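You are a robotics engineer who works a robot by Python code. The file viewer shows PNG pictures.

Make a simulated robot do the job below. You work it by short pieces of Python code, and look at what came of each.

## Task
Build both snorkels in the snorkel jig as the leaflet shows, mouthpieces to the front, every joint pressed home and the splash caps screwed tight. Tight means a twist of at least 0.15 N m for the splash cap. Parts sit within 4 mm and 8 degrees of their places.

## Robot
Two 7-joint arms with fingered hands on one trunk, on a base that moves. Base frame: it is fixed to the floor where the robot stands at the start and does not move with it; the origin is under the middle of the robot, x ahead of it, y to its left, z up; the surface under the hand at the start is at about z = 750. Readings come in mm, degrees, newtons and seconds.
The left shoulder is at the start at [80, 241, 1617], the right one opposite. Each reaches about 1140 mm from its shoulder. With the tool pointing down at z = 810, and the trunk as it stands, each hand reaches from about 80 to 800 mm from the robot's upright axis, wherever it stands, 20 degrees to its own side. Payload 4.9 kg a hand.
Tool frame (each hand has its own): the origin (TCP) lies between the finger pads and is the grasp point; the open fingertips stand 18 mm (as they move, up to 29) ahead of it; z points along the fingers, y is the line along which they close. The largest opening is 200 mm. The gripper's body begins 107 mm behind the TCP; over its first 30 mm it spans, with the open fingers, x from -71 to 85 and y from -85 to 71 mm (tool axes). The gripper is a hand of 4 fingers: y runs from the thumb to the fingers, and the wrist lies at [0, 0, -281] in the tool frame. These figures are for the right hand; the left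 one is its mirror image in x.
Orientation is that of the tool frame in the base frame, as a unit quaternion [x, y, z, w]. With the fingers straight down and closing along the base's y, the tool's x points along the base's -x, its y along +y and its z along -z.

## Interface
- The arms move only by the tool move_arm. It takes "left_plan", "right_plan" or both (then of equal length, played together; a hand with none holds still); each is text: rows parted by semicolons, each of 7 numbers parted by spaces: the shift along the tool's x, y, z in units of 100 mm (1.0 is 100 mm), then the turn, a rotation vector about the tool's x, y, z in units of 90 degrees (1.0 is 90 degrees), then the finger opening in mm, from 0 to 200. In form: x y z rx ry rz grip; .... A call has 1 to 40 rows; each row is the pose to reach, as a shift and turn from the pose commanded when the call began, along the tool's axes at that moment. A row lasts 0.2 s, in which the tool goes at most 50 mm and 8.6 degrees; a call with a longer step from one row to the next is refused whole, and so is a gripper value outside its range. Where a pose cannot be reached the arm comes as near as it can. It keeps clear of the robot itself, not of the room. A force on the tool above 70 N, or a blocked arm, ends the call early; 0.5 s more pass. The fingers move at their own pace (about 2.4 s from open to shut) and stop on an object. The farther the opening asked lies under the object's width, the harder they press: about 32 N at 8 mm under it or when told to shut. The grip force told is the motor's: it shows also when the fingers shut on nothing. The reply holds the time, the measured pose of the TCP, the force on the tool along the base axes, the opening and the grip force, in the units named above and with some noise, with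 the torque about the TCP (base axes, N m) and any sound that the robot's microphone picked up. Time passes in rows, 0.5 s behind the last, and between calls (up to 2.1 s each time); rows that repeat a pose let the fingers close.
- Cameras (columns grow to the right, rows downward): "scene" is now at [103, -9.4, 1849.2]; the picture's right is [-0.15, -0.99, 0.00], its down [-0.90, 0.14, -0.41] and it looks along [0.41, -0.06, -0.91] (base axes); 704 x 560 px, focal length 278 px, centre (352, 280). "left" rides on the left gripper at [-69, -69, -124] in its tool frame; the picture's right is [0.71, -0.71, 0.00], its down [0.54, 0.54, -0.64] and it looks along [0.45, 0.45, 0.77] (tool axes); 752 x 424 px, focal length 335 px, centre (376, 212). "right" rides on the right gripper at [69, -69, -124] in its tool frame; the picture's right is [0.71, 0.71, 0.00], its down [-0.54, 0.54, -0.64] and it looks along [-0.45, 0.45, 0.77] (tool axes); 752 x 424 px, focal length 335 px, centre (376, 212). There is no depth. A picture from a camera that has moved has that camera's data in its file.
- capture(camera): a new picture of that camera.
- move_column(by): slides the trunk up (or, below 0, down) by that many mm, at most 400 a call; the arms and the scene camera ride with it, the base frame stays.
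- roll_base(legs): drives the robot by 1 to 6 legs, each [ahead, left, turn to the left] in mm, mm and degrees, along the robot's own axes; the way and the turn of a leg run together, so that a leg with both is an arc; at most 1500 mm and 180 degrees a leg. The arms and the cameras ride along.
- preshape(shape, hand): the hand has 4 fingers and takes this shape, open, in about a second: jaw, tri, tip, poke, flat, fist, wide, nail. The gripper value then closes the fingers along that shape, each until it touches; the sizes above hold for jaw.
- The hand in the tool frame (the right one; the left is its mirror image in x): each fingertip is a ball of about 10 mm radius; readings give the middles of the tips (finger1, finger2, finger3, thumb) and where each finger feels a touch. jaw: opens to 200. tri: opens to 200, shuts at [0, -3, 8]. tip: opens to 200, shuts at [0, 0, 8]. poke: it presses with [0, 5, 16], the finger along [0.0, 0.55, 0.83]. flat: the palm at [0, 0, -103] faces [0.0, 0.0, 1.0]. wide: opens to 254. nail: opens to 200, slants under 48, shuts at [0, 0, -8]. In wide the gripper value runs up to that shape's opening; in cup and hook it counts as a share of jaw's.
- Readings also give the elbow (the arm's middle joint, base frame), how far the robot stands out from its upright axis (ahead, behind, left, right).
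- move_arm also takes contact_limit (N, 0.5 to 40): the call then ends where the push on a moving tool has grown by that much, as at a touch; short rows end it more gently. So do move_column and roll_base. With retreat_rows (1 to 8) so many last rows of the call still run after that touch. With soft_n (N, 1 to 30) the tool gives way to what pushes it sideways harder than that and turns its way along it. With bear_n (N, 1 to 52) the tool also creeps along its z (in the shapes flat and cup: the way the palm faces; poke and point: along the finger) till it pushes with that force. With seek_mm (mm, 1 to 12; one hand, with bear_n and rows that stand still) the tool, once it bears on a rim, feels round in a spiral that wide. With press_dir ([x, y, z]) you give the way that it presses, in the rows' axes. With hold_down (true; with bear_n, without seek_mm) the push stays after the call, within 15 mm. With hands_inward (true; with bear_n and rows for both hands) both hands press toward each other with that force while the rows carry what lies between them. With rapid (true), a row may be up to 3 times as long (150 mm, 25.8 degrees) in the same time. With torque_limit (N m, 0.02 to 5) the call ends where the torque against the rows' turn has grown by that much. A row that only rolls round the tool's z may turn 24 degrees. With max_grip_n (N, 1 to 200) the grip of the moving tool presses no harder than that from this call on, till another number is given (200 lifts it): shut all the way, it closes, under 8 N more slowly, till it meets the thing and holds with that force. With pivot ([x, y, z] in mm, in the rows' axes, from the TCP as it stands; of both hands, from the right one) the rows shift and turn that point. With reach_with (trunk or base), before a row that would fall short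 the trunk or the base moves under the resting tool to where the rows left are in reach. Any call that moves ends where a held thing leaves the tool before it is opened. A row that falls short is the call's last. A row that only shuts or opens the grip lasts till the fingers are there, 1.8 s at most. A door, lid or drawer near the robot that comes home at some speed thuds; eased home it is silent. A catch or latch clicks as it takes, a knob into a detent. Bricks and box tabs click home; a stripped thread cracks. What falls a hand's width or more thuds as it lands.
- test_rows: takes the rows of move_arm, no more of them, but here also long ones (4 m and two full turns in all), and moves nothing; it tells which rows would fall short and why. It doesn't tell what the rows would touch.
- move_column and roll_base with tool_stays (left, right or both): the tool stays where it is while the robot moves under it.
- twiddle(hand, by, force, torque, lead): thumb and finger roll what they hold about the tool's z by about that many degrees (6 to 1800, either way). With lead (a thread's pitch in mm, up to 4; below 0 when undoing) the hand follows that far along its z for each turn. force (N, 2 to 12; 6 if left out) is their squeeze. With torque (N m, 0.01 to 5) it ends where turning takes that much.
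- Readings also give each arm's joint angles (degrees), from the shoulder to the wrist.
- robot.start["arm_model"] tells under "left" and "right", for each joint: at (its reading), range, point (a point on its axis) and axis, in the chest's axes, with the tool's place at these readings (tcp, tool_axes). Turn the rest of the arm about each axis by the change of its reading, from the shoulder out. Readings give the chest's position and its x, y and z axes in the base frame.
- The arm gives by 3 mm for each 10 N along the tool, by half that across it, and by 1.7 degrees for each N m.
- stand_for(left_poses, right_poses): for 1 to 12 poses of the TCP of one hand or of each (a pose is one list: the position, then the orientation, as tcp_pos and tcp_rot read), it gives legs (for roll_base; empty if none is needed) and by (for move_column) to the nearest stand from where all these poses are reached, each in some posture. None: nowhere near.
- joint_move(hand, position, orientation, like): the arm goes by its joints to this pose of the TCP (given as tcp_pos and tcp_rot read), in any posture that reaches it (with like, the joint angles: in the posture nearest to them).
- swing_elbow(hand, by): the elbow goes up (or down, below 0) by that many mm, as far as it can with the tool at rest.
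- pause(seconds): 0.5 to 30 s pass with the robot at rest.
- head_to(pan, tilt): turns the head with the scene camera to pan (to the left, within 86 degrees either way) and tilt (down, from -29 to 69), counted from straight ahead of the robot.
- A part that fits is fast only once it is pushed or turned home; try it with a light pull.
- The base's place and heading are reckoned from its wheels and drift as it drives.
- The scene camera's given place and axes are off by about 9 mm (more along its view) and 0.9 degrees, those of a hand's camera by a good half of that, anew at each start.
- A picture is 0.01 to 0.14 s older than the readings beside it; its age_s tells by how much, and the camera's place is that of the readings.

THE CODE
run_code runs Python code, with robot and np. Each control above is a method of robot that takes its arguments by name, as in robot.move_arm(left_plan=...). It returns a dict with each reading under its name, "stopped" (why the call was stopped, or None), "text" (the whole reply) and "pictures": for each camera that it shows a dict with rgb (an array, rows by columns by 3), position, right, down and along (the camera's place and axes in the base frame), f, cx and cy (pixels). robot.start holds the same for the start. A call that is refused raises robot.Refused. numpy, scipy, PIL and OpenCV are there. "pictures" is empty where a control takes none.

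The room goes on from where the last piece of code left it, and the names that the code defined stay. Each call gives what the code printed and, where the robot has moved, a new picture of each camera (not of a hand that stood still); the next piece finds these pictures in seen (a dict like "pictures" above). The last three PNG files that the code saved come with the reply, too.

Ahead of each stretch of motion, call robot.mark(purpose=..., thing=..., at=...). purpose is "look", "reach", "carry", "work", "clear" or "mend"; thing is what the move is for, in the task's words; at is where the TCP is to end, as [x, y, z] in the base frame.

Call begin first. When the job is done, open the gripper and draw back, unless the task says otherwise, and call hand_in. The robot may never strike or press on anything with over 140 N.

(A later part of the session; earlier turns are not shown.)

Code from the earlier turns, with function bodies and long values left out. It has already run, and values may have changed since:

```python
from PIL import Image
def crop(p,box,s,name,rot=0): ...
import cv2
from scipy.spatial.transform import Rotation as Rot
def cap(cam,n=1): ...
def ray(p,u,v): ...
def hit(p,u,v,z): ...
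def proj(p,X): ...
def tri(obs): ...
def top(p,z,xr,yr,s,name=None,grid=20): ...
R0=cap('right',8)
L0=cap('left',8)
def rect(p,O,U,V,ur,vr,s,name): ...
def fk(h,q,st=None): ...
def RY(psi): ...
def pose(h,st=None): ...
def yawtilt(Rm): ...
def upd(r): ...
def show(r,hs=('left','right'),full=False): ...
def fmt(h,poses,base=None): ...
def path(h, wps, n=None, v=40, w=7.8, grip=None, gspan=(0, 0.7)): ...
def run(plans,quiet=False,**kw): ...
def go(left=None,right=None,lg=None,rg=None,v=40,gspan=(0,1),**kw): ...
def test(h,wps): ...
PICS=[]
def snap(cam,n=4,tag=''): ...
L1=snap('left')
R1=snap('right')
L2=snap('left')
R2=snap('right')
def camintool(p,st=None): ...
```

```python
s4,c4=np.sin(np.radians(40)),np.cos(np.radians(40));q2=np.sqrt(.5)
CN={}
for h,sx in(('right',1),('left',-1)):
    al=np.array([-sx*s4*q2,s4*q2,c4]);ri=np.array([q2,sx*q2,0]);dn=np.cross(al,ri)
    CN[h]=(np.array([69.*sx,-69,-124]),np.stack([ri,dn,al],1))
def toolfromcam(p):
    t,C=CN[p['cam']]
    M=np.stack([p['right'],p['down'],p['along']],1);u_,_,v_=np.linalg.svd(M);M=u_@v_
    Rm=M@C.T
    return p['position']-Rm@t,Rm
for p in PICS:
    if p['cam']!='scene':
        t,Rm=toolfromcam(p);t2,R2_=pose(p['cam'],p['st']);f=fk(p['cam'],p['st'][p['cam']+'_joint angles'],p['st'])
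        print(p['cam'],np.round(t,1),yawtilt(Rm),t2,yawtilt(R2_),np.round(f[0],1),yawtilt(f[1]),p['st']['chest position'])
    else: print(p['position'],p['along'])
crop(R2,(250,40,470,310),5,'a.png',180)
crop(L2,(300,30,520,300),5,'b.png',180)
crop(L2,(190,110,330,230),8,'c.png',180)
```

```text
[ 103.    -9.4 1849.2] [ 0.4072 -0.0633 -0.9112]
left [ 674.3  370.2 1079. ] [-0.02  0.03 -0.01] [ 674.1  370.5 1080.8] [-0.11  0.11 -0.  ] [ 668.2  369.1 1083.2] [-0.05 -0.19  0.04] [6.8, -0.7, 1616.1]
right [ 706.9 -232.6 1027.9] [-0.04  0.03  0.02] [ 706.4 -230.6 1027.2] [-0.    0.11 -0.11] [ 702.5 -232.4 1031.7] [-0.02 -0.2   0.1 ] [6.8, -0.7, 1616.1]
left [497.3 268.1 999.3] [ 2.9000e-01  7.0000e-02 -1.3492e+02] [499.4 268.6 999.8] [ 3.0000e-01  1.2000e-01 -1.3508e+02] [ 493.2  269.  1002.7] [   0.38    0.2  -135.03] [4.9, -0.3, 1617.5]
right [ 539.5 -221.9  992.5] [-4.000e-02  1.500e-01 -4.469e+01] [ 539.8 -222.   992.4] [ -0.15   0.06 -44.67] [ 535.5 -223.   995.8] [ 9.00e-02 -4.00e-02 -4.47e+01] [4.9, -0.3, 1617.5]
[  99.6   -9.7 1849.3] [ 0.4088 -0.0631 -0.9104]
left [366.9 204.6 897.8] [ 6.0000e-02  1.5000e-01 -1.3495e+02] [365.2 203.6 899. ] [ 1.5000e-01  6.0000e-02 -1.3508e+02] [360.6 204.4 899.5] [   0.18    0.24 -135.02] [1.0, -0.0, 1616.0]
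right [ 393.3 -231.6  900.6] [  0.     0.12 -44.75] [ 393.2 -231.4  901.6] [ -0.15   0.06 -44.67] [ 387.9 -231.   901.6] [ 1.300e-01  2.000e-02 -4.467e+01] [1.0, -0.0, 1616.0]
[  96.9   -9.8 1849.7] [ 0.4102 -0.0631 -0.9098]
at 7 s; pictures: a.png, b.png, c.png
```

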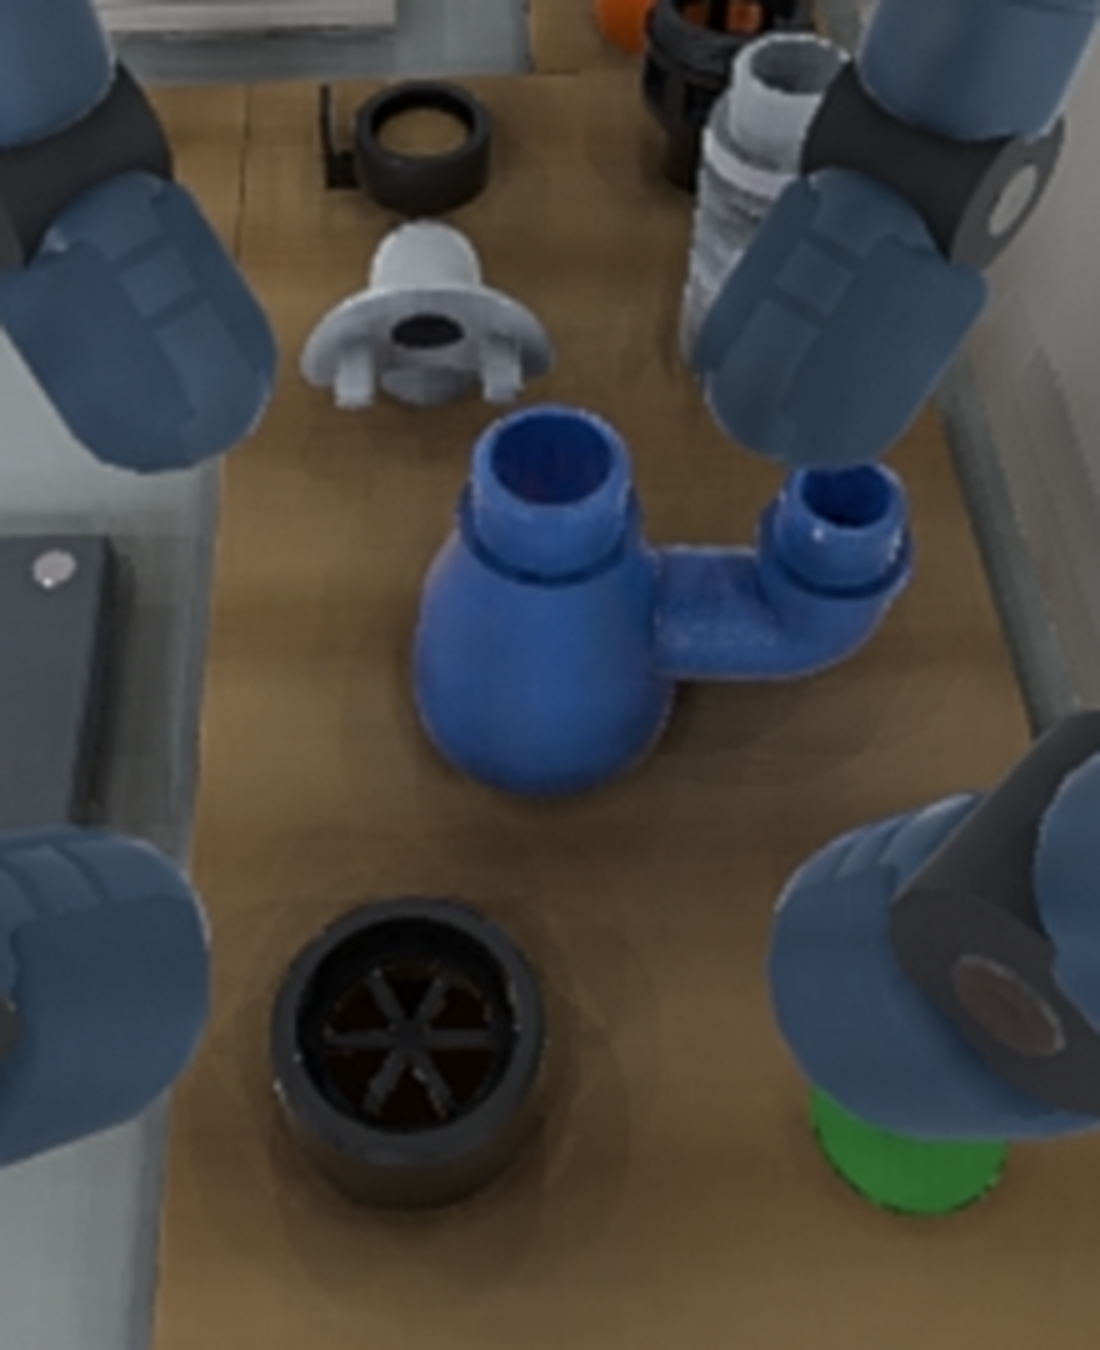

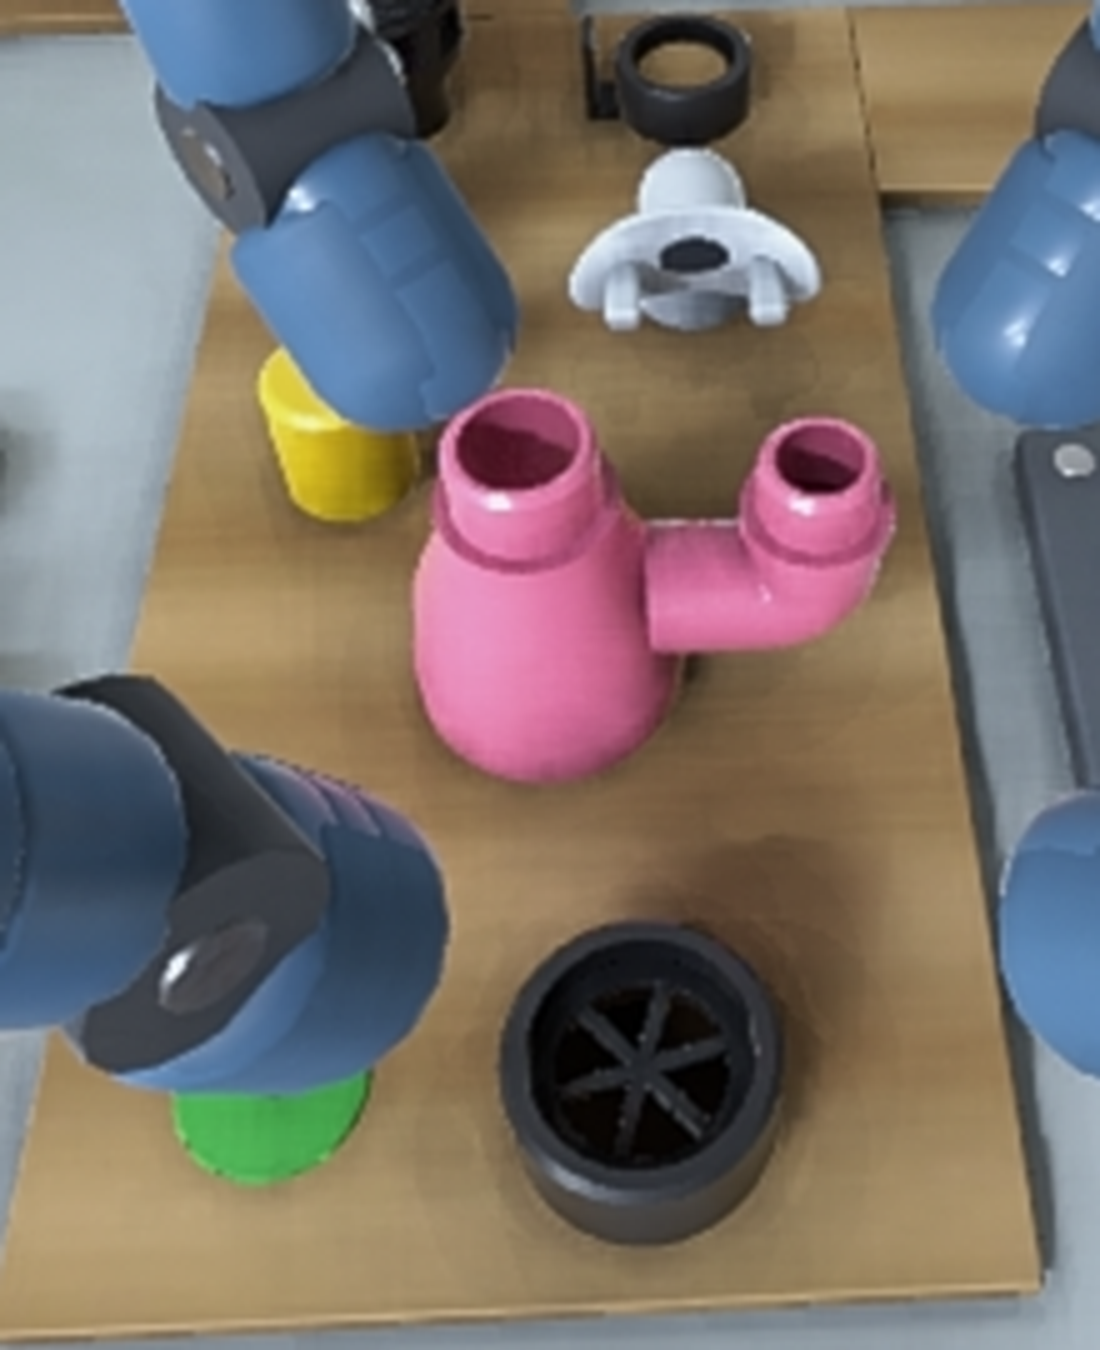

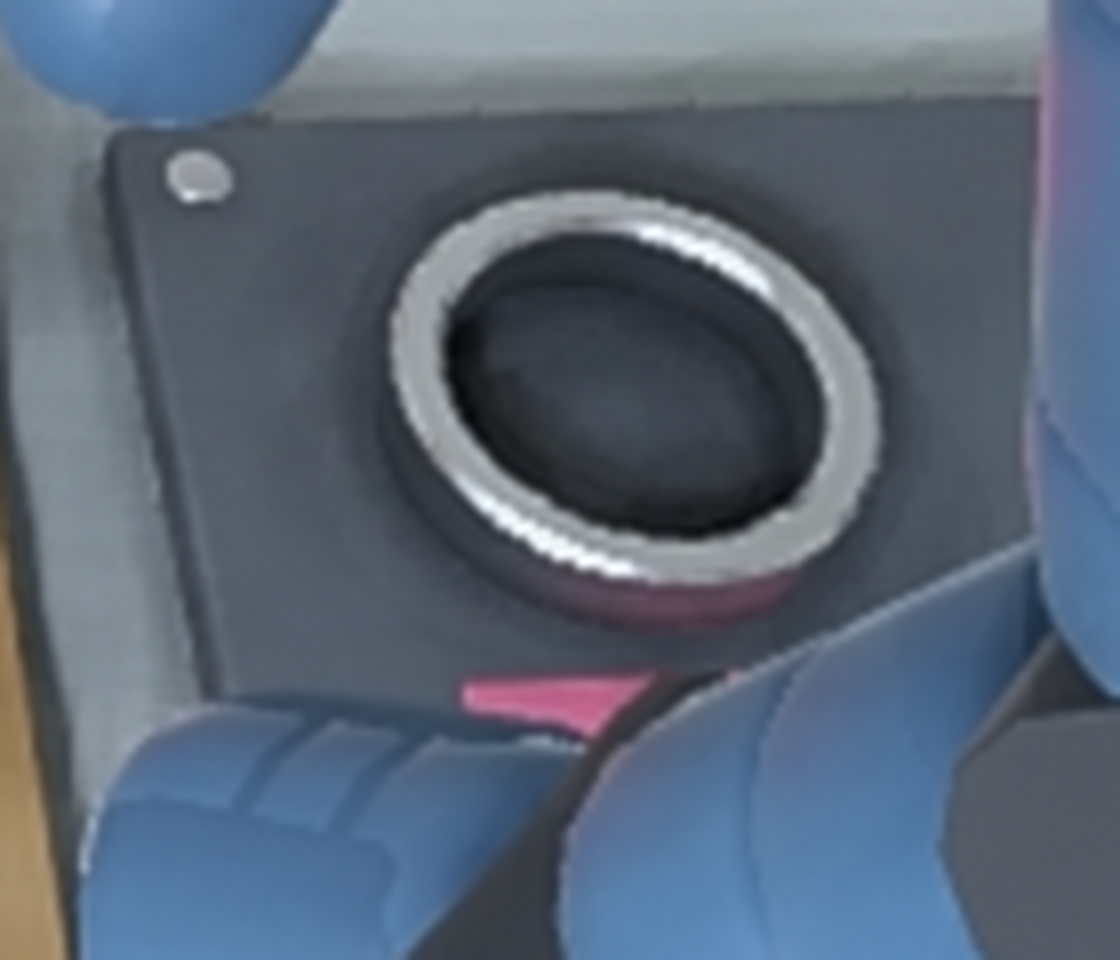

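```python
def zoom(p,box,s,name=None,rot=True,gain=1.0,gam=1.0,marks=None,step=10):
    x0,y0,x1,y1=box
    a=(255*np.clip(gain*(p['rgb']/255.)**gam,0,1)).astype(np.uint8)
    im=np.array(Image.fromarray(a).crop(box).resize((int((x1-x0)*s),int((y1-y0)*s)),Image.BICUBIC))
    if rot: im=np.ascontiguousarray(im[::-1,::-1])
    def m(u,v): return ((x1-u)*s,(y1-v)*s) if rot else ((u-x0)*s,(v-y0)*s)
    if step:
        for u in range(-(-x0//step)*step,x1+1,step):
            X=int(m(u,0)[0]);cv2.line(im,(X,0),(X,8),(255,255,0),1)
            if u%(2*step)==0: cv2.putText(im,str(u),(X-12,20),0,0.4,(255,255,0),1)
        for v in range(-(-y0//step)*step,y1+1,step):
            Y=int(m(0,v)[1]);cv2.line(im,(0,Y),(8,Y),(255,255,0),1)
            if v%(2*step)==0: cv2.putText(im,str(v),(10,Y+4),0,0.4,(255,255,0),1)
    for mk in marks or []:
        pts,col=mk[0],mk[1]
        for u,v in np.atleast_2d(pts):
            X,Y=m(u,v)
            if np.isfinite(X) and abs(X)<1e4 and abs(Y)<1e4: cv2.circle(im,(int(X*16-8),int(Y*16-8)),int(16*(mk[2] if len(mk)>2 else 1.2)),col,-1,cv2.LINE_AA,4)
    if name: Image.fromarray(im).save(name)
    return im
zoom(L0,(260,0,640,260),3.6,'a.png',rot=False,step=0)
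zoom(L1,(0,0,752,270),2,'b.png',rot=False,step=0)
zoom(L2,(0,0,752,380),2,'c.png',rot=False,step=0);
```

```text
at 7 s; pictures: a.png, b.png, c.png
```

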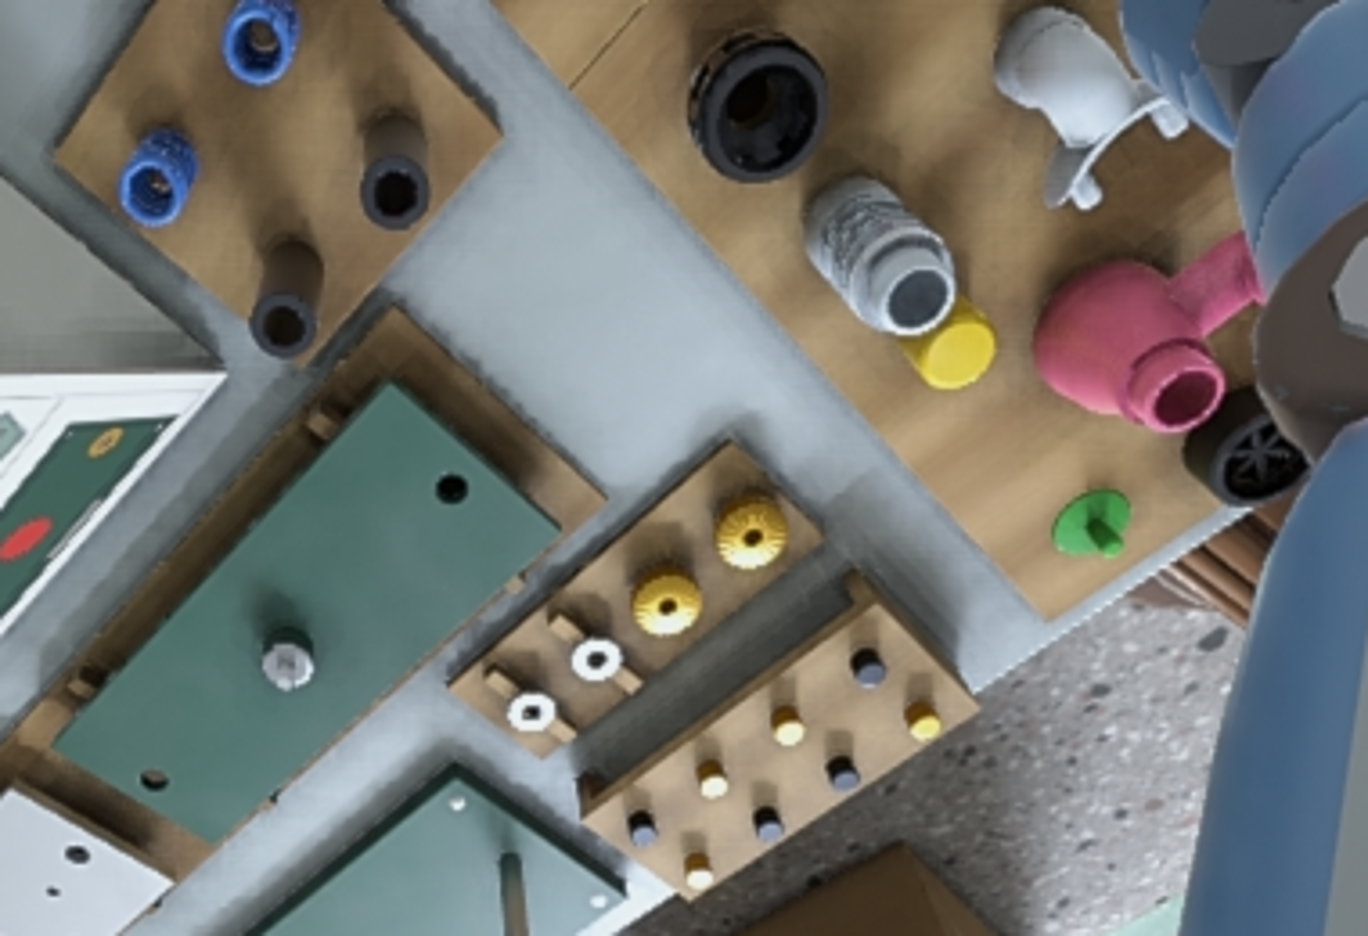

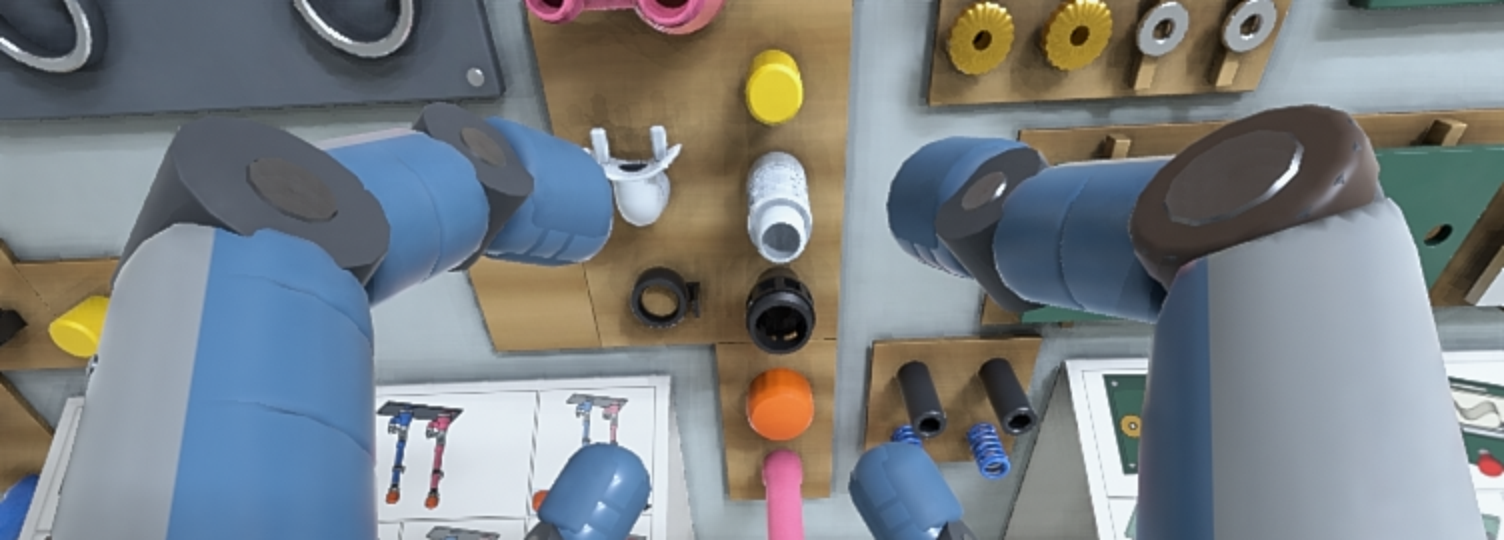

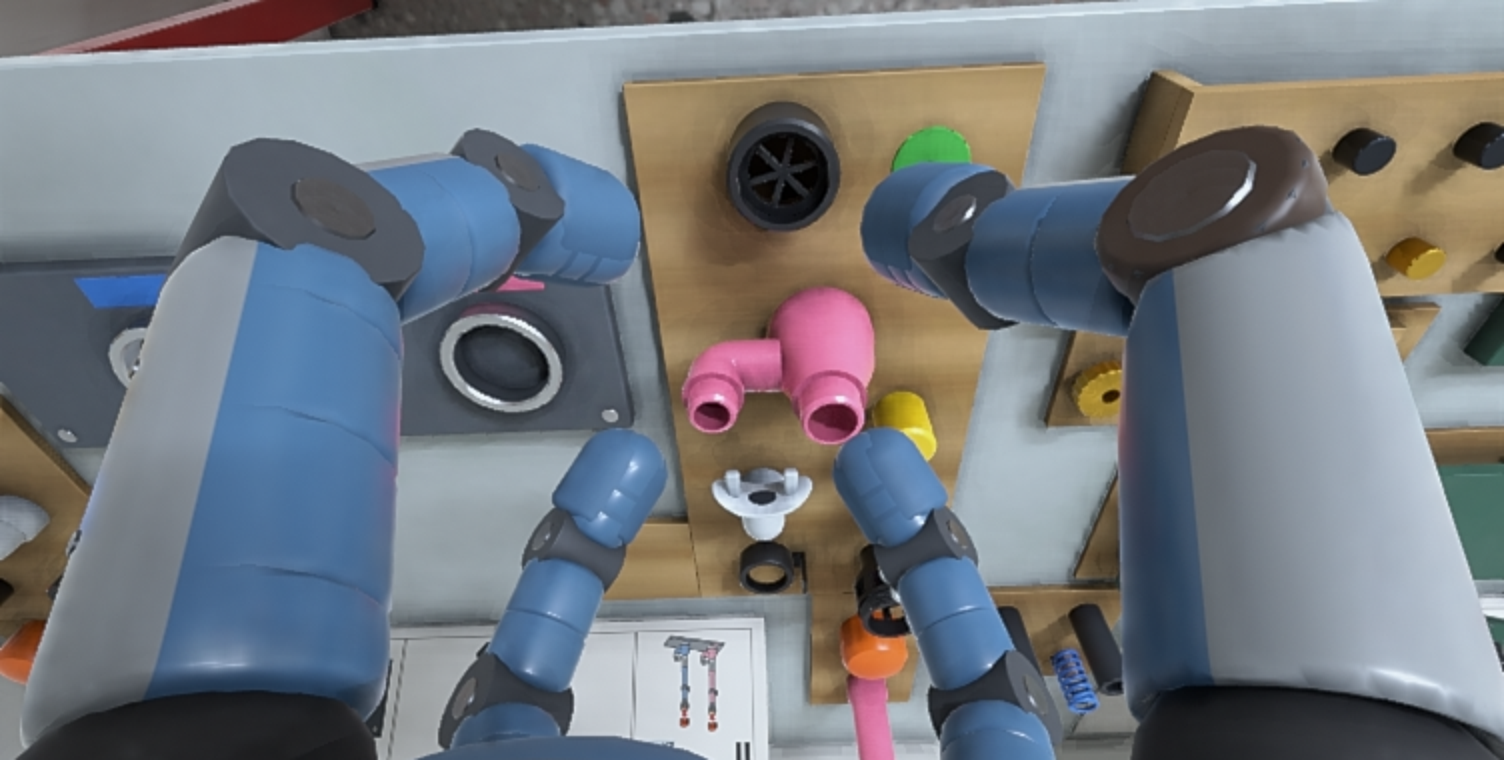

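```python
from scipy.optimize import least_squares
OBS=[]
def add(p,fn,d):
    for k,(X,Y) in d.items(): OBS.append((p,k,*fn(X,Y)))
add(R1,lambda X,Y:(490-X/5,260-Y/5),dict(rA=(638,66),rB=(672,482),rC=(93,507),rD=(373,497),rE=(358,792),scrFR=(168,1260),lfBR=(525,408),rKeep=(558,607),rFloat=(181,582),rCap=(831,340),rCage=(888,512)))
add(R2,lambda X,Y:(470-X/5,310-Y/5),dict(rB=(530,72),rD=(247,86),scrFR=(54,568),lfBR=(395,27),rKeep=(423,119),rBody=(551,458),rBranch=(849,492),rPurge=(409,1032)))
add(R0,lambda X,Y:(200+X/4,Y/4),dict(rA=(427,437),rA2=(190,257),rB=(765,25),rC=(1107,395),rD=(960,232),rE=(1183,8),rF=(1325,202),lfBR=(796,204),rFloat=(1183,255),rTube=(202,548)))
add(R1,lambda X,Y:(X,Y),dict(rTube=(317,346.5)))
add(L0,lambda X,Y:(260+X/3.6,Y/3.6),dict(lG=(570,89),lCage=(762,110),lFlex=(918,298),lFloat=(957,352),lBody=(1185,397),lNL=(1046,620),nut1=(752,538),nut2=(667,606),w1=(597,660),w2=(532,712),sl1=(395,194),sl2=(283,325),sbNR=(502,133),sbNL=(300,365),nbFR=(730,440),gh=(451,488),lf2=(226,372),lPurge=(1268,463),pin1=(868,671),pin2=(789,731),gbNR=(606,500),gbFR=(393,305)))
add(L1,lambda X,Y:(X/2,Y/2),dict(nut1=(983,40),nut2=(1080,35),w1=(1163,29),w2=(1250,25),nbFR=(929,105),sl1=(929,424),sl2=(1019,420),sbNR=(874,341),sbNL=(1040,337),gh=(1438,235),lf2=(1066,360),scrFL=(475,77),gbNR=(1021,129),gbFR=(983,324),lC=(495,351)))
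add(L1,lambda X,Y:(490-X/5,260-Y/5),dict(lG=(357,454),lCage=(497,478),lFlex=(496,693),lFloat=(514,1053),lB=(660,440),lD=(946,433),lA=(627,51),lA2=(376,57),lKeep=(802,538),lCap=(499,262),lfBL=(776,360)))
add(L2,lambda X,Y:(X/2,Y/2),dict(lNL=(1044,64),lNR=(624,85),scrFL=(610,415),scrFR=(67,436),nut1=(1111,396),nbFR=(1046,425),lA=(810,702),lfBL=(764,618),pin1=(1372,156),pin2=(1421,263),gbFR=(1076,577),nestL=(501,362)))
add(L2,lambda X,Y:(520-X/5,300-Y/5),dict(lBody=(516,440),lBranch=(820,457),lPurge=(641,1055),lD=(850,9),lKeep=(684,58)))
add(L1,lambda X,Y:(X,Y),dict(lTube=(397,345)))
CAL={c:np.zeros(6) for c in('left','right','scene')}
def cal(p,c=None):
    c=CAL[p['cam']] if c is None else c
    M=np.stack([p['right'],p['down'],p['along']],1);u_,_,v_=np.linalg.svd(M);M=u_@v_
    M2=M@Rot.from_rotvec(c[3:6],degrees=True).as_matrix()
    q=dict(p);q['position']=p['position']+M@c[:3];q['right'],q['down'],q['along']=M2.T
    return q
def ba(OBS,verbose=True):
    names=sorted({o[1] for o in OBS if sum(x[1]==o[1] for x in OBS)>1})
    O=[o for o in OBS if o[1] in names]
    X0=np.array([tri([(cal(p),u,v) for p,k,u,v in O if k==n])[0] for n in names])
    cams=['left','right','scene']
    def res(x):
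        C={c:x[6*i:6*i+6] for i,c in enumerate(cams)};X=x[18:].reshape(-1,3)
        cp={}
        out=[]
        for p,k,u,v in O:
            if id(p) not in cp: cp[id(p)]=cal(p,C[p['cam']])
            out+=list((proj(cp[id(p)],X[names.index(k)])-[u,v])/0.4)
        for c in cams: out+=list(C[c][:3]/4)+list(C[c][3:]/0.5)
        return np.array(out)
    s=least_squares(res,np.r_[CAL['left'],CAL['right'],CAL['scene'],X0.ravel()],loss='soft_l1')
    cov=np.linalg.inv(s.jac.T@s.jac);sd=np.sqrt(np.diag(cov))
    for i,c in enumerate(cams): CAL[c]=s.x[6*i:6*i+6].copy();print(c,np.round(CAL[c],2),np.round(sd[6*i:6*i+6],2))
    X=s.x[18:].reshape(-1,3);rr=res(s.x)[:2*len(O)].reshape(-1,2)*0.4
    print('rms',np.sqrt((rr**2).mean()))
    if verbose:
        for n,x in zip(names,X): print(n,np.round(x,1),[tuple(np.round(rr[i],1).tolist()) for i,o in enumerate(O) if o[1]==n])
    return dict(zip(names,X))
PT=ba(OBS)
```

```text
left [ 0.47  3.67  0.54 -0.17  0.31  0.49] [1.2  2.68 2.98 0.14 0.17 0.07]
right [ 1.07  2.38  5.98  0.02  0.23 -0.05] [2.51 2.73 3.17 0.25 0.37 0.13]
scene [ 0. -0.  0.  0.  0. -0.] [4.  4.  4.  0.5 0.5 0.5]
rms 9.11491415634675
gbFR [632.7 418.9 756.4] [(-0.3, 0.5), (-0.4, -0.2), (-0.1, 0.1)]
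gbNR [513.9 414.  753.9] [(0.1, -0.2), (0.1, 0.0)]
gh [507.2 516.8 899.1] [(-0.1, 110.3), (-0.2, -0.1)]
lA [796.1 253.1 755.6] [(0.4, -0.1), (-0.4, 0.1)]
lBody [441.5 238.4 824.4] [(-0.1, 0.1), (-0.1, 0.0)]
lCage [605.8 286.9 803.8] [(-0.1, 0.1), (-0.2, 0.0)]
lD [648.5 172.4 757. ] [(-0.0, 0.0), (0.0, -0.0)]
lFlex [539.4 284.3 834.9] [(0.0, -0.0), (0.0, -0.0)]
lFloat [489.  281.7 790.8] [(0.3, -0.3), (0.4, -0.0)]
lG [641.1 325.9 759.8] [(-0.0, 0.1), (-0.1, 0.0)]
lKeep [608.7 215.4 771.6] [(0.2, -0.1), (-0.2, 0.1)]
lNL [329.7 313.1 756.2] [(0.2, -0.5), (0.2, -0.0)]
lPurge [360.5 218.9 782.7] [(0.5, -0.7), (0.4, -0.0)]
lf2 [660.7 480.8 757.4] [(-0.1, 0.1), (-0.1, -0.0)]
lfBL [670.8 215.2 759.3] [(-0.1, 0.0), (0.1, -0.0)]
lfBR [ 693.9 -206.3  750.4] [(-0.1, 0.0), (0.1, -0.0), (-0.0, -0.0)]
nbFR [500.8 362.  757. ] [(-0.1, -0.1), (-0.1, -0.2), (0.2, 0.1)]
nut1 [468.5 378.2 773.7] [(0.2, -0.3), (-0.0, 0.1), (0.3, -0.1)]
nut2 [466.6 422.9 773.2] [(0.0, -0.1), (0.0, 0.0)]
pin1 [347.3 409.2 802.5] [(-0.1, 30.9), (-0.1, -0.0)]
pin2 [378.2 434.2 816.9] [(-0.1, 18.5), (-0.1, -0.0)]
rA [ 818.4 -237.5  753.2] [(0.1, 0.1), (-0.0, -0.1)]
rB [ 670.6 -243.6  752.4] [(0.1, 0.2), (-0.4, -0.1), (0.1, 0.1)]
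rC [663.5 -99.5 750. ] [(-0.3, -0.2), (0.1, 0.3)]
rD [ 666.2 -168.7  751.3] [(0.2, -0.0), (-0.2, 0.0), (0.0, 0.0)]
rE [ 592.4 -170.8  748. ] [(0.6, 0.2), (-0.2, -0.4)]
rFloat [ 626.4 -132.6  780.9] [(-0.0, -0.0), (0.0, 0.0)]
rKeep [ 625.6 -216.1  772. ] [(-0.2, 0.0), (0.2, -0.0)]
rTube [ 781.8 -279.9  933.9] [(0.0, 0.1), (-0.1, -0.0)]
sbNL [642.5 458.7 757.3] [(0.1, -0.1), (0.1, 0.0)]
sbNR [646.3 351.  755.1] [(-0.0, 0.0), (-0.1, 0.0)]
scrFL [485.3 136.  764.5] [(0.3, -0.1), (-0.3, 0.1)]
scrFR [ 500.1 -146.5  759.8] [(-0.3, -0.0), (0.3, -0.0), (0.0, 0.0)]
sl1 [669.2 379.2 812.6] [(0.0, -0.0), (0.0, 0.0)]
sl2 [667.1 434.  811.7] [(-0.1, 0.2), (-0.2, -0.0)]
w1 [464.8 462.1 770.5] [(0.2, -0.3), (0.2, 0.0)]
w2 [463.3 501.9 770.3] [(0.1, -0.1), (0.1, 0.0)]
at 7 s; pictures: none, as the robot has not moved
```

```python
OBS=[o for o in OBS if o[1] not in('gh','pin1','pin2')]
PT=ba(OBS,False)
def ball(p,C,r,n=60):
    d=C-p['position'];D=np.linalg.norm(d);d/=D
    a=np.cross(d,[0,0,1.]);a/=np.linalg.norm(a);b=np.cross(d,a)
    t=np.linspace(0,2*np.pi,n,endpoint=False)
    c=C-d*r*r/D;rr=r*np.sqrt(1-(r/D)**2)
    return proj(p,c+rr*(np.outer(np.cos(t),a)+np.outer(np.sin(t),b)))
def tipmarks(p,rad=None):
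    t,Rm=toolfromcam(p);h=p['cam'];q=cal(p);tp=np.array(p['st'][h+'_fingertips'])
    if rad: tp=np.array([[rad,0,8],[0,rad,8],[-rad,0,8],[0,-rad,8]])
    return [(ball(q,t+Rm@x,10),(255,0,0),1) for x in tp]
zoom(R2,(200,50,560,380),3.6,'a.png',rot=False,marks=tipmarks(R2,47.3),gam=0.7)
zoom(L2,(200,50,560,380),3.6,'b.png',rot=False,marks=tipmarks(L2,47.2),gam=0.7);
```

```text
left [ 0.53  4.13  0.73 -0.06  0.29  0.44] [1.2  2.72 3.03 0.14 0.16 0.07]
right [ 1.08  2.41  5.95  0.02  0.24 -0.06] [2.51 2.77 3.22 0.25 0.37 0.13]
scene [-0. -0.  0. -0.  0. -0.] [4.  4.  4.  0.5 0.5 0.5]
rms 0.1764947884186928
at 7 s; pictures: a.png, b.png
```

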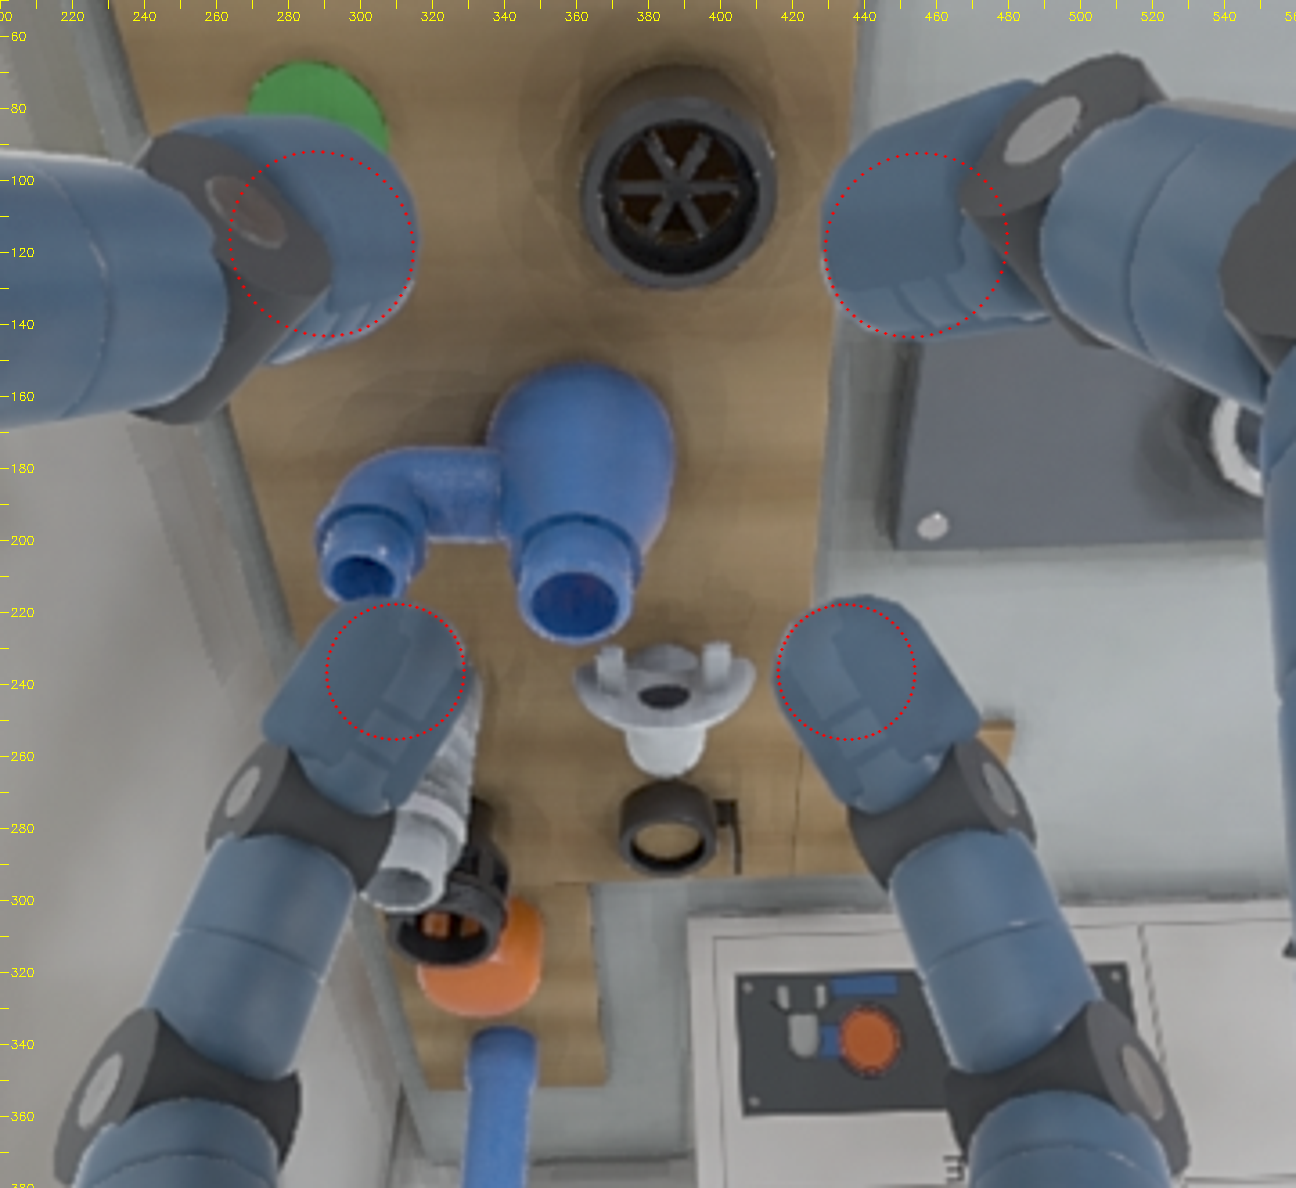

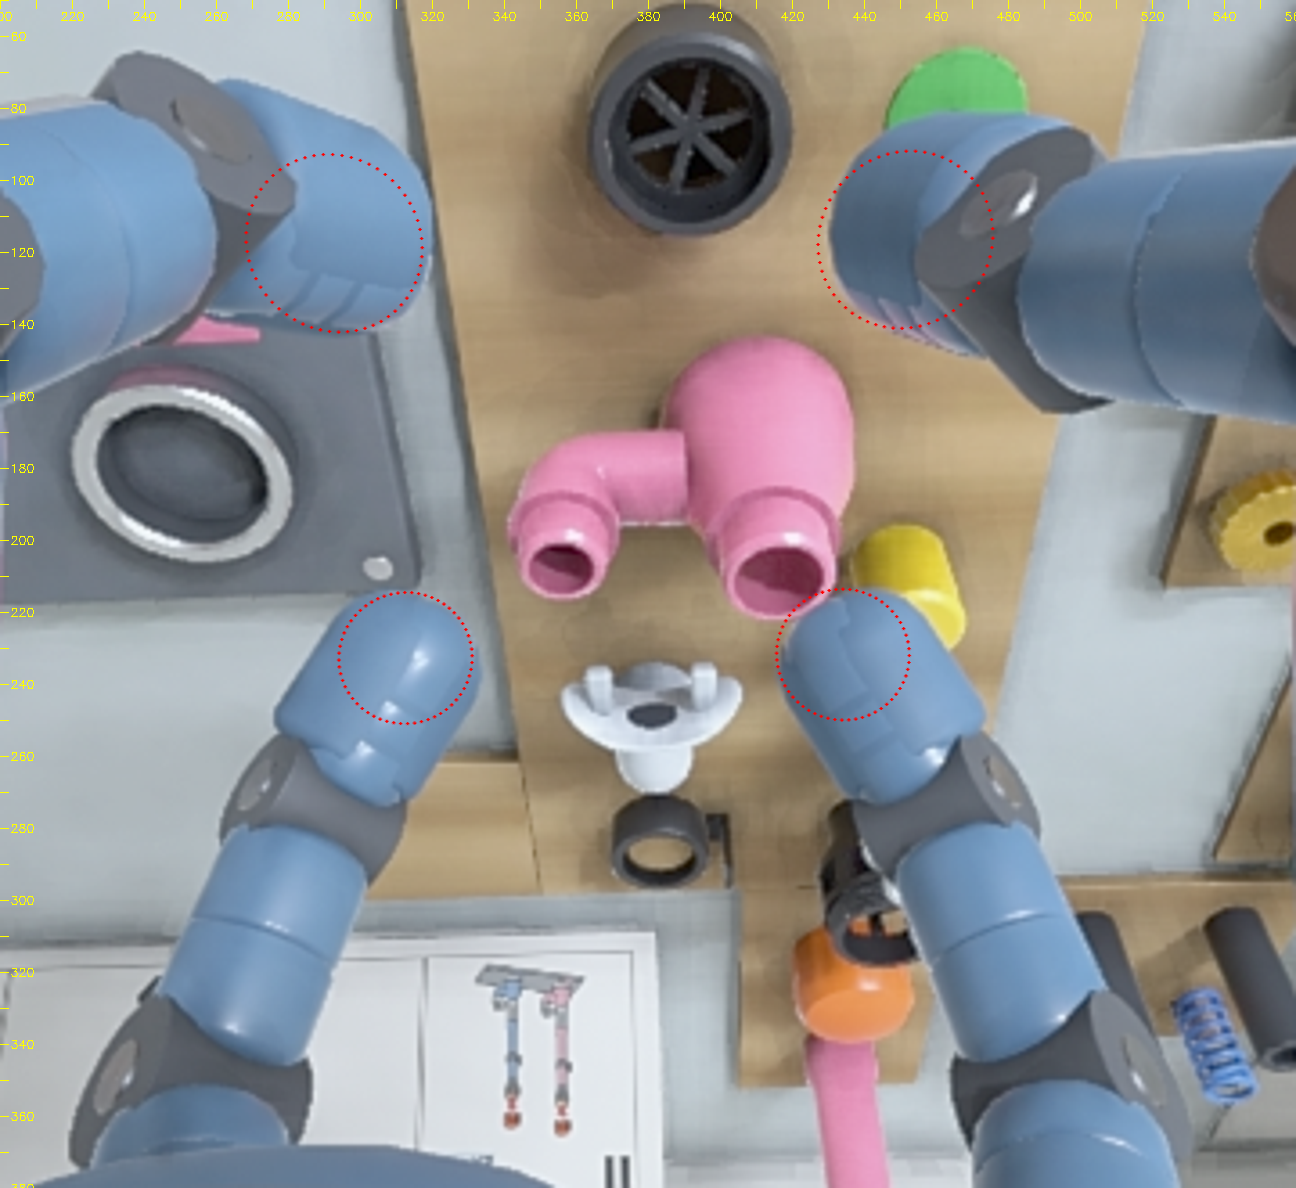

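```python
f36=lambda X,Y:(200+X/3.6,50+Y/3.6)
# finger discs: (pic, finger dir index in right-hand terms, side, disc, u, v)
FD=[(R2,0,-1,0,*f36(1042,130)),(R2,1,-1,0,*f36(998,790)),(R2,1,-1,1,*f36(1143,1080)),(R2,2,1,0,*f36(241,795)),(R2,2,1,1,*f36(100,1095)),
    (L2,0,-1,0,*f36(205,128)),(L2,1,-1,0,*f36(254,787)),(L2,1,-1,1,*f36(116,1075)),(L2,2,1,0,*f36(1003,782)),(L2,2,1,1,*f36(1144,1073)),(L2,0,-1,1,167,103.5)]
FB=[(R2,0,*f36(822,235)),(R2,0,*f36(905,338)),(R2,3,*f36(418,240)),(R2,3,*f36(385,312)),(R2,1,*f36(773,675)),(R2,1,*f36(850,596)),(R2,2,*f36(470,675)),(R2,2,*f36(392,597)),
    (L2,0,*f36(433,232)),(L2,0,*f36(350,332)),(L2,3,*f36(831,237)),(L2,3,*f36(863,308)),(L2,1,*f36(480,668)),(L2,1,*f36(402,592)),(L2,2,*f36(781,663)),(L2,2,*f36(857,589))]
BOARD=['rA','rB','rC','rD','rE','lA','lD','lG','lNL','nbFR','sbNL','sbNR']
def ba(OBS,verbose=True,same=()):
    names=sorted({o[1] for o in OBS if sum(x[1]==o[1] for x in OBS)>1})
    O=[o for o in OBS if o[1] in names]
    X0=np.array([tri([(cal(p),u,v) for p,k,u,v in O if k==n])[0] for n in names])
    cams=['left','right','scene']
    TF={id(p):toolfromcam(p) for p in(R2,L2)}
    def fing(p,i,rho,t,z):
        a=np.pi/2*i;x=np.array([rho*np.cos(a)-t*np.sin(a),rho*np.sin(a)+t*np.cos(a),z])
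        if p['cam']=='left': x[0]*=-1
        return TF[id(p)][0]+TF[id(p)][1]@x
    def res(x):
        C={c:x[6*i:6*i+6] for i,c in enumerate(cams)};D=x[18:24].reshape(2,3);zb=x[24];rb=x[25];X=x[26:].reshape(-1,3)
        cp={}
        def cc(p):
            if id(p) not in cp: cp[id(p)]=cal(p,C[p['cam']])
            return cp[id(p)]
        out=[]
        for p,k,u,v in O: out+=list((proj(cc(p),X[names.index(k)])-[u,v])/0.35)
        for p,i,sd,d,u,v in FD: out+=list((proj(cc(p),fing(p,i,D[d,0],sd*D[d,1],D[d,2]))-[u,v])/0.6)
        for p,i,u,v in FB:
            c=fing(p,i,47.3,0,8)-cc(p)['position'];d=ray(cc(p),u,v);out.append((np.linalg.norm(c-d*(c@d))-rb)/0.4)
        out.append((rb-10.3)/0.3)
        for n in BOARD:
            if n in names: out.append((X[names.index(n),2]-zb)/0.3)
        for a,b in same: out.append((X[names.index(a),2]-X[names.index(b),2])/0.2)
        for c in cams: out+=list(C[c][:3]/4)+list(C[c][3:]/0.5)
        return np.array(out)
    s=least_squares(res,np.r_[CAL['left'],CAL['right'],CAL['scene'],58,11,-14,72,12,-50,754,10,X0.ravel()],loss='soft_l1')
    cov=np.linalg.inv(s.jac.T@s.jac);sd=np.sqrt(np.diag(cov))
    for i,c in enumerate(cams): CAL[c]=s.x[6*i:6*i+6].copy();print(c,np.round(CAL[c],2),np.round(sd[6*i:6*i+6],2))
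    print('discs',np.round(s.x[18:26],2),np.round(sd[18:26],2))
    X=s.x[26:].reshape(-1,3);ra=res(s.x);rr=ra[:2*len(O)].reshape(-1,2)*0.35
    print('rms',np.sqrt((rr**2).mean()),'finger res',np.round(ra[2*len(O):2*len(O)+2*len(FD)+len(FB)],1))
    if verbose:
        for n,x in zip(names,X): print(n,np.round(x,1),[tuple(np.round(rr[i],1).tolist()) for i,o in enumerate(O) if o[1]==n])
    return dict(zip(names,X))
SAME=[('lKeep','rKeep'),('lFloat','rFloat'),('scrFL','scrFR'),('lfBL','lfBR')]
PT=ba(OBS,True,SAME)
```

```text
left [-0.79  4.34  2.33  0.07  0.49  0.33] [0.25 0.3  0.84 0.09 0.06 0.05]
right [ 0.49  3.02  4.42 -0.06  0.47  0.26] [0.39 0.4  0.88 0.12 0.11 0.08]
scene [-0. -0. -0.  0.  0. -0.] [4.  4.  4.  0.5 0.5 0.5]
discs [ 65.36   9.94 -11.78  77.93  10.84 -50.44 754.78  10.38] [0.39 0.19 0.41 0.46 0.19 0.47 0.92 0.16]
rms 0.3455881485841123 finger res [ 1.3 -0.1  0.5  0.3 -0.7  1.3  0.1  0.  -0.6 -1.8  0.7  0.3  0.2 -0.3
  0.1  0.8  0.2 -0.4  0.4 -2.6 -0.1  0.2 -0.9  0.8  0.3 -1.1  0.7 -0.2
  1.2  0.2  1.  -0.  -1.6 -1.8  1.3 -0.2 -0.2  0.1]
gbFR [632.6 419.3 753.8] [(-0.3, 0.7), (-0.2, -0.2), (-0.2, 0.1)]
gbNR [513.8 413.9 751.2] [(0.1, -0.1), (0.1, 0.0)]
lA [793.8 253.9 754.7] [(0.4, -0.4), (-0.4, 0.7)]
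lBody [442.2 238.  822.7] [(-0.2, 0.2), (-0.2, 0.0)]
lCage [606.2 286.9 801.6] [(-0.0, 0.0), (-0.1, 0.0)]
lD [649.  172.6 754.8] [(0.2, -0.1), (-0.2, 0.1)]
lFlex [540.  284.  833.1] [(0.2, -0.2), (0.2, -0.0)]
lFloat [489.7 280.9 786.8] [(-0.1, -1.2), (0.1, -0.2)]
lG [641.4 326.3 754.9] [(-0.3, -0.2), (-0.1, -1.0)]
lKeep [607.  215.7 772.7] [(0.2, -0.4), (-0.2, 1.2)]
lNL [330.  312.4 754.7] [(0.2, 0.0), (0.1, 0.1)]
lPurge [361.3 218.2 781. ] [(0.4, -0.5), (0.3, -0.0)]
lf2 [660.6 481.4 754.6] [(-0.1, 0.1), (-0.1, -0.0)]
lfBL [673.5 215.4 754.5] [(0.3, 0.2), (-0.3, -0.5)]
lfBR [ 692.3 -205.3  754.4] [(-0.4, -0.1), (0.4, 0.4), (0.0, -0.0)]
nbFR [500.9 361.8 754.8] [(-0.1, 0.1), (0.0, -0.0), (-0.1, 0.0)]
nut1 [468.5 377.8 771.8] [(0.3, -0.1), (0.1, 0.2), (0.0, -0.2)]
nut2 [466.4 422.8 770.6] [(-0.0, 0.1), (-0.0, -0.0)]
rA [ 817.1 -236.3  754.9] [(0.1, -0.6), (-0.2, 0.1)]
rB [ 669.5 -242.3  754.9] [(-0.1, -0.2), (0.0, -0.2), (-0.1, 0.2)]
rC [662.3 -98.9 754.8] [(-0.5, -0.2), (0.1, 0.5)]
rD [ 665.  -167.8  754.8] [(-0.1, -0.4), (0.1, 0.1), (-0.1, 0.1)]
rE [ 591.5 -170.3  754.7] [(0.1, 0.9), (0.1, -0.3)]
rFloat [ 625.1 -132.3  786.7] [(-0.2, 0.3), (0.6, 0.0)]
rKeep [ 626.3 -215.   772.7] [(-0.5, 0.2), (0.6, -0.4)]
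rTube [ 780.4 -279.7  936.1] [(0.1, 0.1), (-0.2, -0.1)]
sbNL [642.4 459.1 754.8] [(0.1, -0.1), (0.1, 0.1)]
sbNR [646.8 351.  754.6] [(0.2, 0.2), (-0.0, 1.1)]
scrFL [487.  134.6 760.1] [(0.8, 0.2), (-0.9, -0.9)]
scrFR [ 500.7 -144.2  760. ] [(-0.1, 0.2), (1.2, -0.9), (-0.3, 0.4)]
sl1 [669.4 379.6 810.2] [(0.1, -0.1), (0.2, 0.0)]
sl2 [667.1 434.5 809.3] [(-0.0, 0.0), (-0.0, -0.0)]
w1 [464.4 462.1 767.9] [(0.1, -0.1), (0.1, 0.0)]
w2 [462.7 502.1 767.7] [(-0.1, 0.2), (-0.1, -0.0)]
at 7 s; pictures: none, as the robot has not moved
```

```python
from scipy.ndimage import map_coordinates,gaussian_filter
def circ(c,r,a0=0,a1=360,n=72):
    t=np.radians(np.linspace(a0,a1,n,endpoint=(a1-a0)<360))
    return np.c_[c[0]+r*np.cos(t),c[1]+r*np.sin(t),np.full(len(t),float(c[2]))]
def edges(p,q,c,r,a0,a1,w=3,n=40,sign=0):
    if 'f32' not in p: p['f32']=gaussian_filter(255*(p['rgb'].astype(np.float32)/255)**0.6,(0.5,0.5,0))
    A=proj(q,circ(c,r,a0,a1,n));B=proj(q,circ(c,r,a0+1,a1+1,n));O_=proj(q,circ(c,r+0.5,a0,a1,n))
    T=B-A;N=np.c_[T[:,1],-T[:,0]];N/=np.linalg.norm(N,axis=1)[:,None];N*=np.sign(((O_-A)*N).sum(1))[:,None]
    s=np.arange(-w-0.5,w+0.51,0.1);out=[]
    for a,nn in zip(A,N):
        uv=a+s[:,None]*nn
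        if uv.min()<1 or uv[:,0].max()>p['rgb'].shape[1]-1 or uv[:,1].max()>p['rgb'].shape[0]-1: continue
        v=np.stack([map_coordinates(p['f32'][...,k],[uv[:,1]-.5,uv[:,0]-.5],order=1) for k in range(3)],1)
        dv=v[10:]-v[:-10]
        g=np.linalg.norm(dv,axis=1) if not sign else sign*dv.sum(1)
        g=gaussian_filter(g,2);i=g.argmax()
        if 0<i<len(g)-1 and g[i]>4: out.append(uv[i+5])
    return np.array(out).reshape(-1,2)
def fitc(views,c,r,free='xyr',w=3,it=3,pr=True):
    # views: (pic,a0,a1[,sign[,dz,dr]]) ; base-frame angles, 0 = far side, 90 = left
    x=np.r_[c,r].astype(float);idx=['xyzr'.index(k) for k in free]
    views=[tuple(v)+(0,0,0)[len(v)-3:] for v in views]
    Q=[cal(v[0]) for v in views]
    for k in range(it):
        E=[edges(v[0],q,x[:3]+[0,0,v[4]],x[3]+v[5],v[1],v[2],w if k==0 else max(1.5,w/2),sign=v[3]) for v,q in zip(views,Q)]
        def res(y):
            z=x.copy();z[idx]=y;o=[]
            for v,q,e in zip(views,Q,E):
                if not len(e): continue
                d=np.array([ray(q,*uv) for uv in e]);X=q['position']+d*((z[2]+v[4]-q['position'][2])/d[:,2])[:,None]
                rad=X[:,:2]-z[:2];rho=np.linalg.norm(rad,axis=1)
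                Xc=np.c_[z[:2]+rad/rho[:,None]*(z[3]+v[5]),X[:,2]]
                tg=np.c_[-rad[:,1],rad[:,0],0*rho]/rho[:,None]
                a=proj(q,Xc);T=proj(q,Xc+0.1*tg)-a;N=np.c_[T[:,1],-T[:,0]];N/=np.linalg.norm(N,axis=1)[:,None]
                o.append(((e-a)*N).sum(1))
            return np.concatenate(o)
        s=least_squares(res,x[idx],loss='cauchy',f_scale=0.3);x[idx]=s.x
    if pr: print('circle',np.round(x,2),'n',len(s.fun),'med',np.round(np.median(abs(s.fun)),2))
    return x
def cm(p,c,r,col=(255,0,0),n=48): return (proj(cal(p),circ(c,r,n=n)),col,1.2)
def around(p,X,half,s,name=None,marks=None,gam=0.7,**k):
    u,v=proj(cal(p),X);hx,hy=(half,half) if np.isscalar(half) else half
    return zoom(p,(int(u-hx),int(v-hy),int(u+hx),int(v+hy)),s,name,marks=marks,gam=gam,**k)
def cat(ims,name):
    H=max(i.shape[0] for i in ims)
    Image.fromarray(np.hstack([np.pad(i,((0,H-i.shape[0]),(0,0),(0,0))) for i in ims])).save(name)
lp=fitc([(L2,-90,90)],[361.3,218.2,781],20.5)
lpi=fitc([(L2,0,360,1)],[361.3,218.2,781],16)
g=hit(cal(R2),470-409/5,310-1032/5,781);print(g)
rp=fitc([(R2,-90,90)],g,20.5)
rpi=fitc([(R2,0,360,1)],g,16)
g=hit(cal(L2),250.5,181,770);print(g)
nl=fitc([(L2,0,360,-1),(L1,-60,60,-1)],g,27,'xyzr')
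nli=fitc([(L2,0,360,1),(L1,-60,60,1)],nl[:3],21.5,'xyzr')
cat([around(L2,lp[:3],45,6,marks=[cm(L2,lp[:3],lp[3]),cm(L2,lpi[:3],lpi[3]),cm(L2,[lp[0],lp[1],754.5],lp[3],(0,255,0))]),around(R2,rp[:3],45,6,marks=[cm(R2,rp[:3],rp[3]),cm(R2,rpi[:3],rpi[3]),cm(R2,[rp[0],rp[1],754.5],rp[3],(0,255,0))])],'a.png')
cat([around(p,nl[:3],50,6,marks=[cm(p,nl[:3],nl[3]),cm(p,nli[:3],nli[3]),cm(p,[nl[0],nl[1],759],nl[3],(0,255,0))]) for p in(L2,L1)],'b.png')
```

```text
circle [361.22 217.73 781.    20.73] n 36 med 0.15
circle [362.07 217.89 781.    16.56] n 40 med 0.1
[ 399.10684675 -219.42829783  781.        ]
circle [ 400.37 -219.31  781.     20.61] n 37 med 0.16
circle [ 400.78 -219.12  781.     16.41] n 39 med 0.1
[448.59987783  92.74078813 770.        ]
circle [448.22  93.8  773.58  26.97] n 79 med 0.26
circle [448.32  93.54 773.23  20.96] n 80 med 0.37
at 7 s; pictures: a.png, b.png
```

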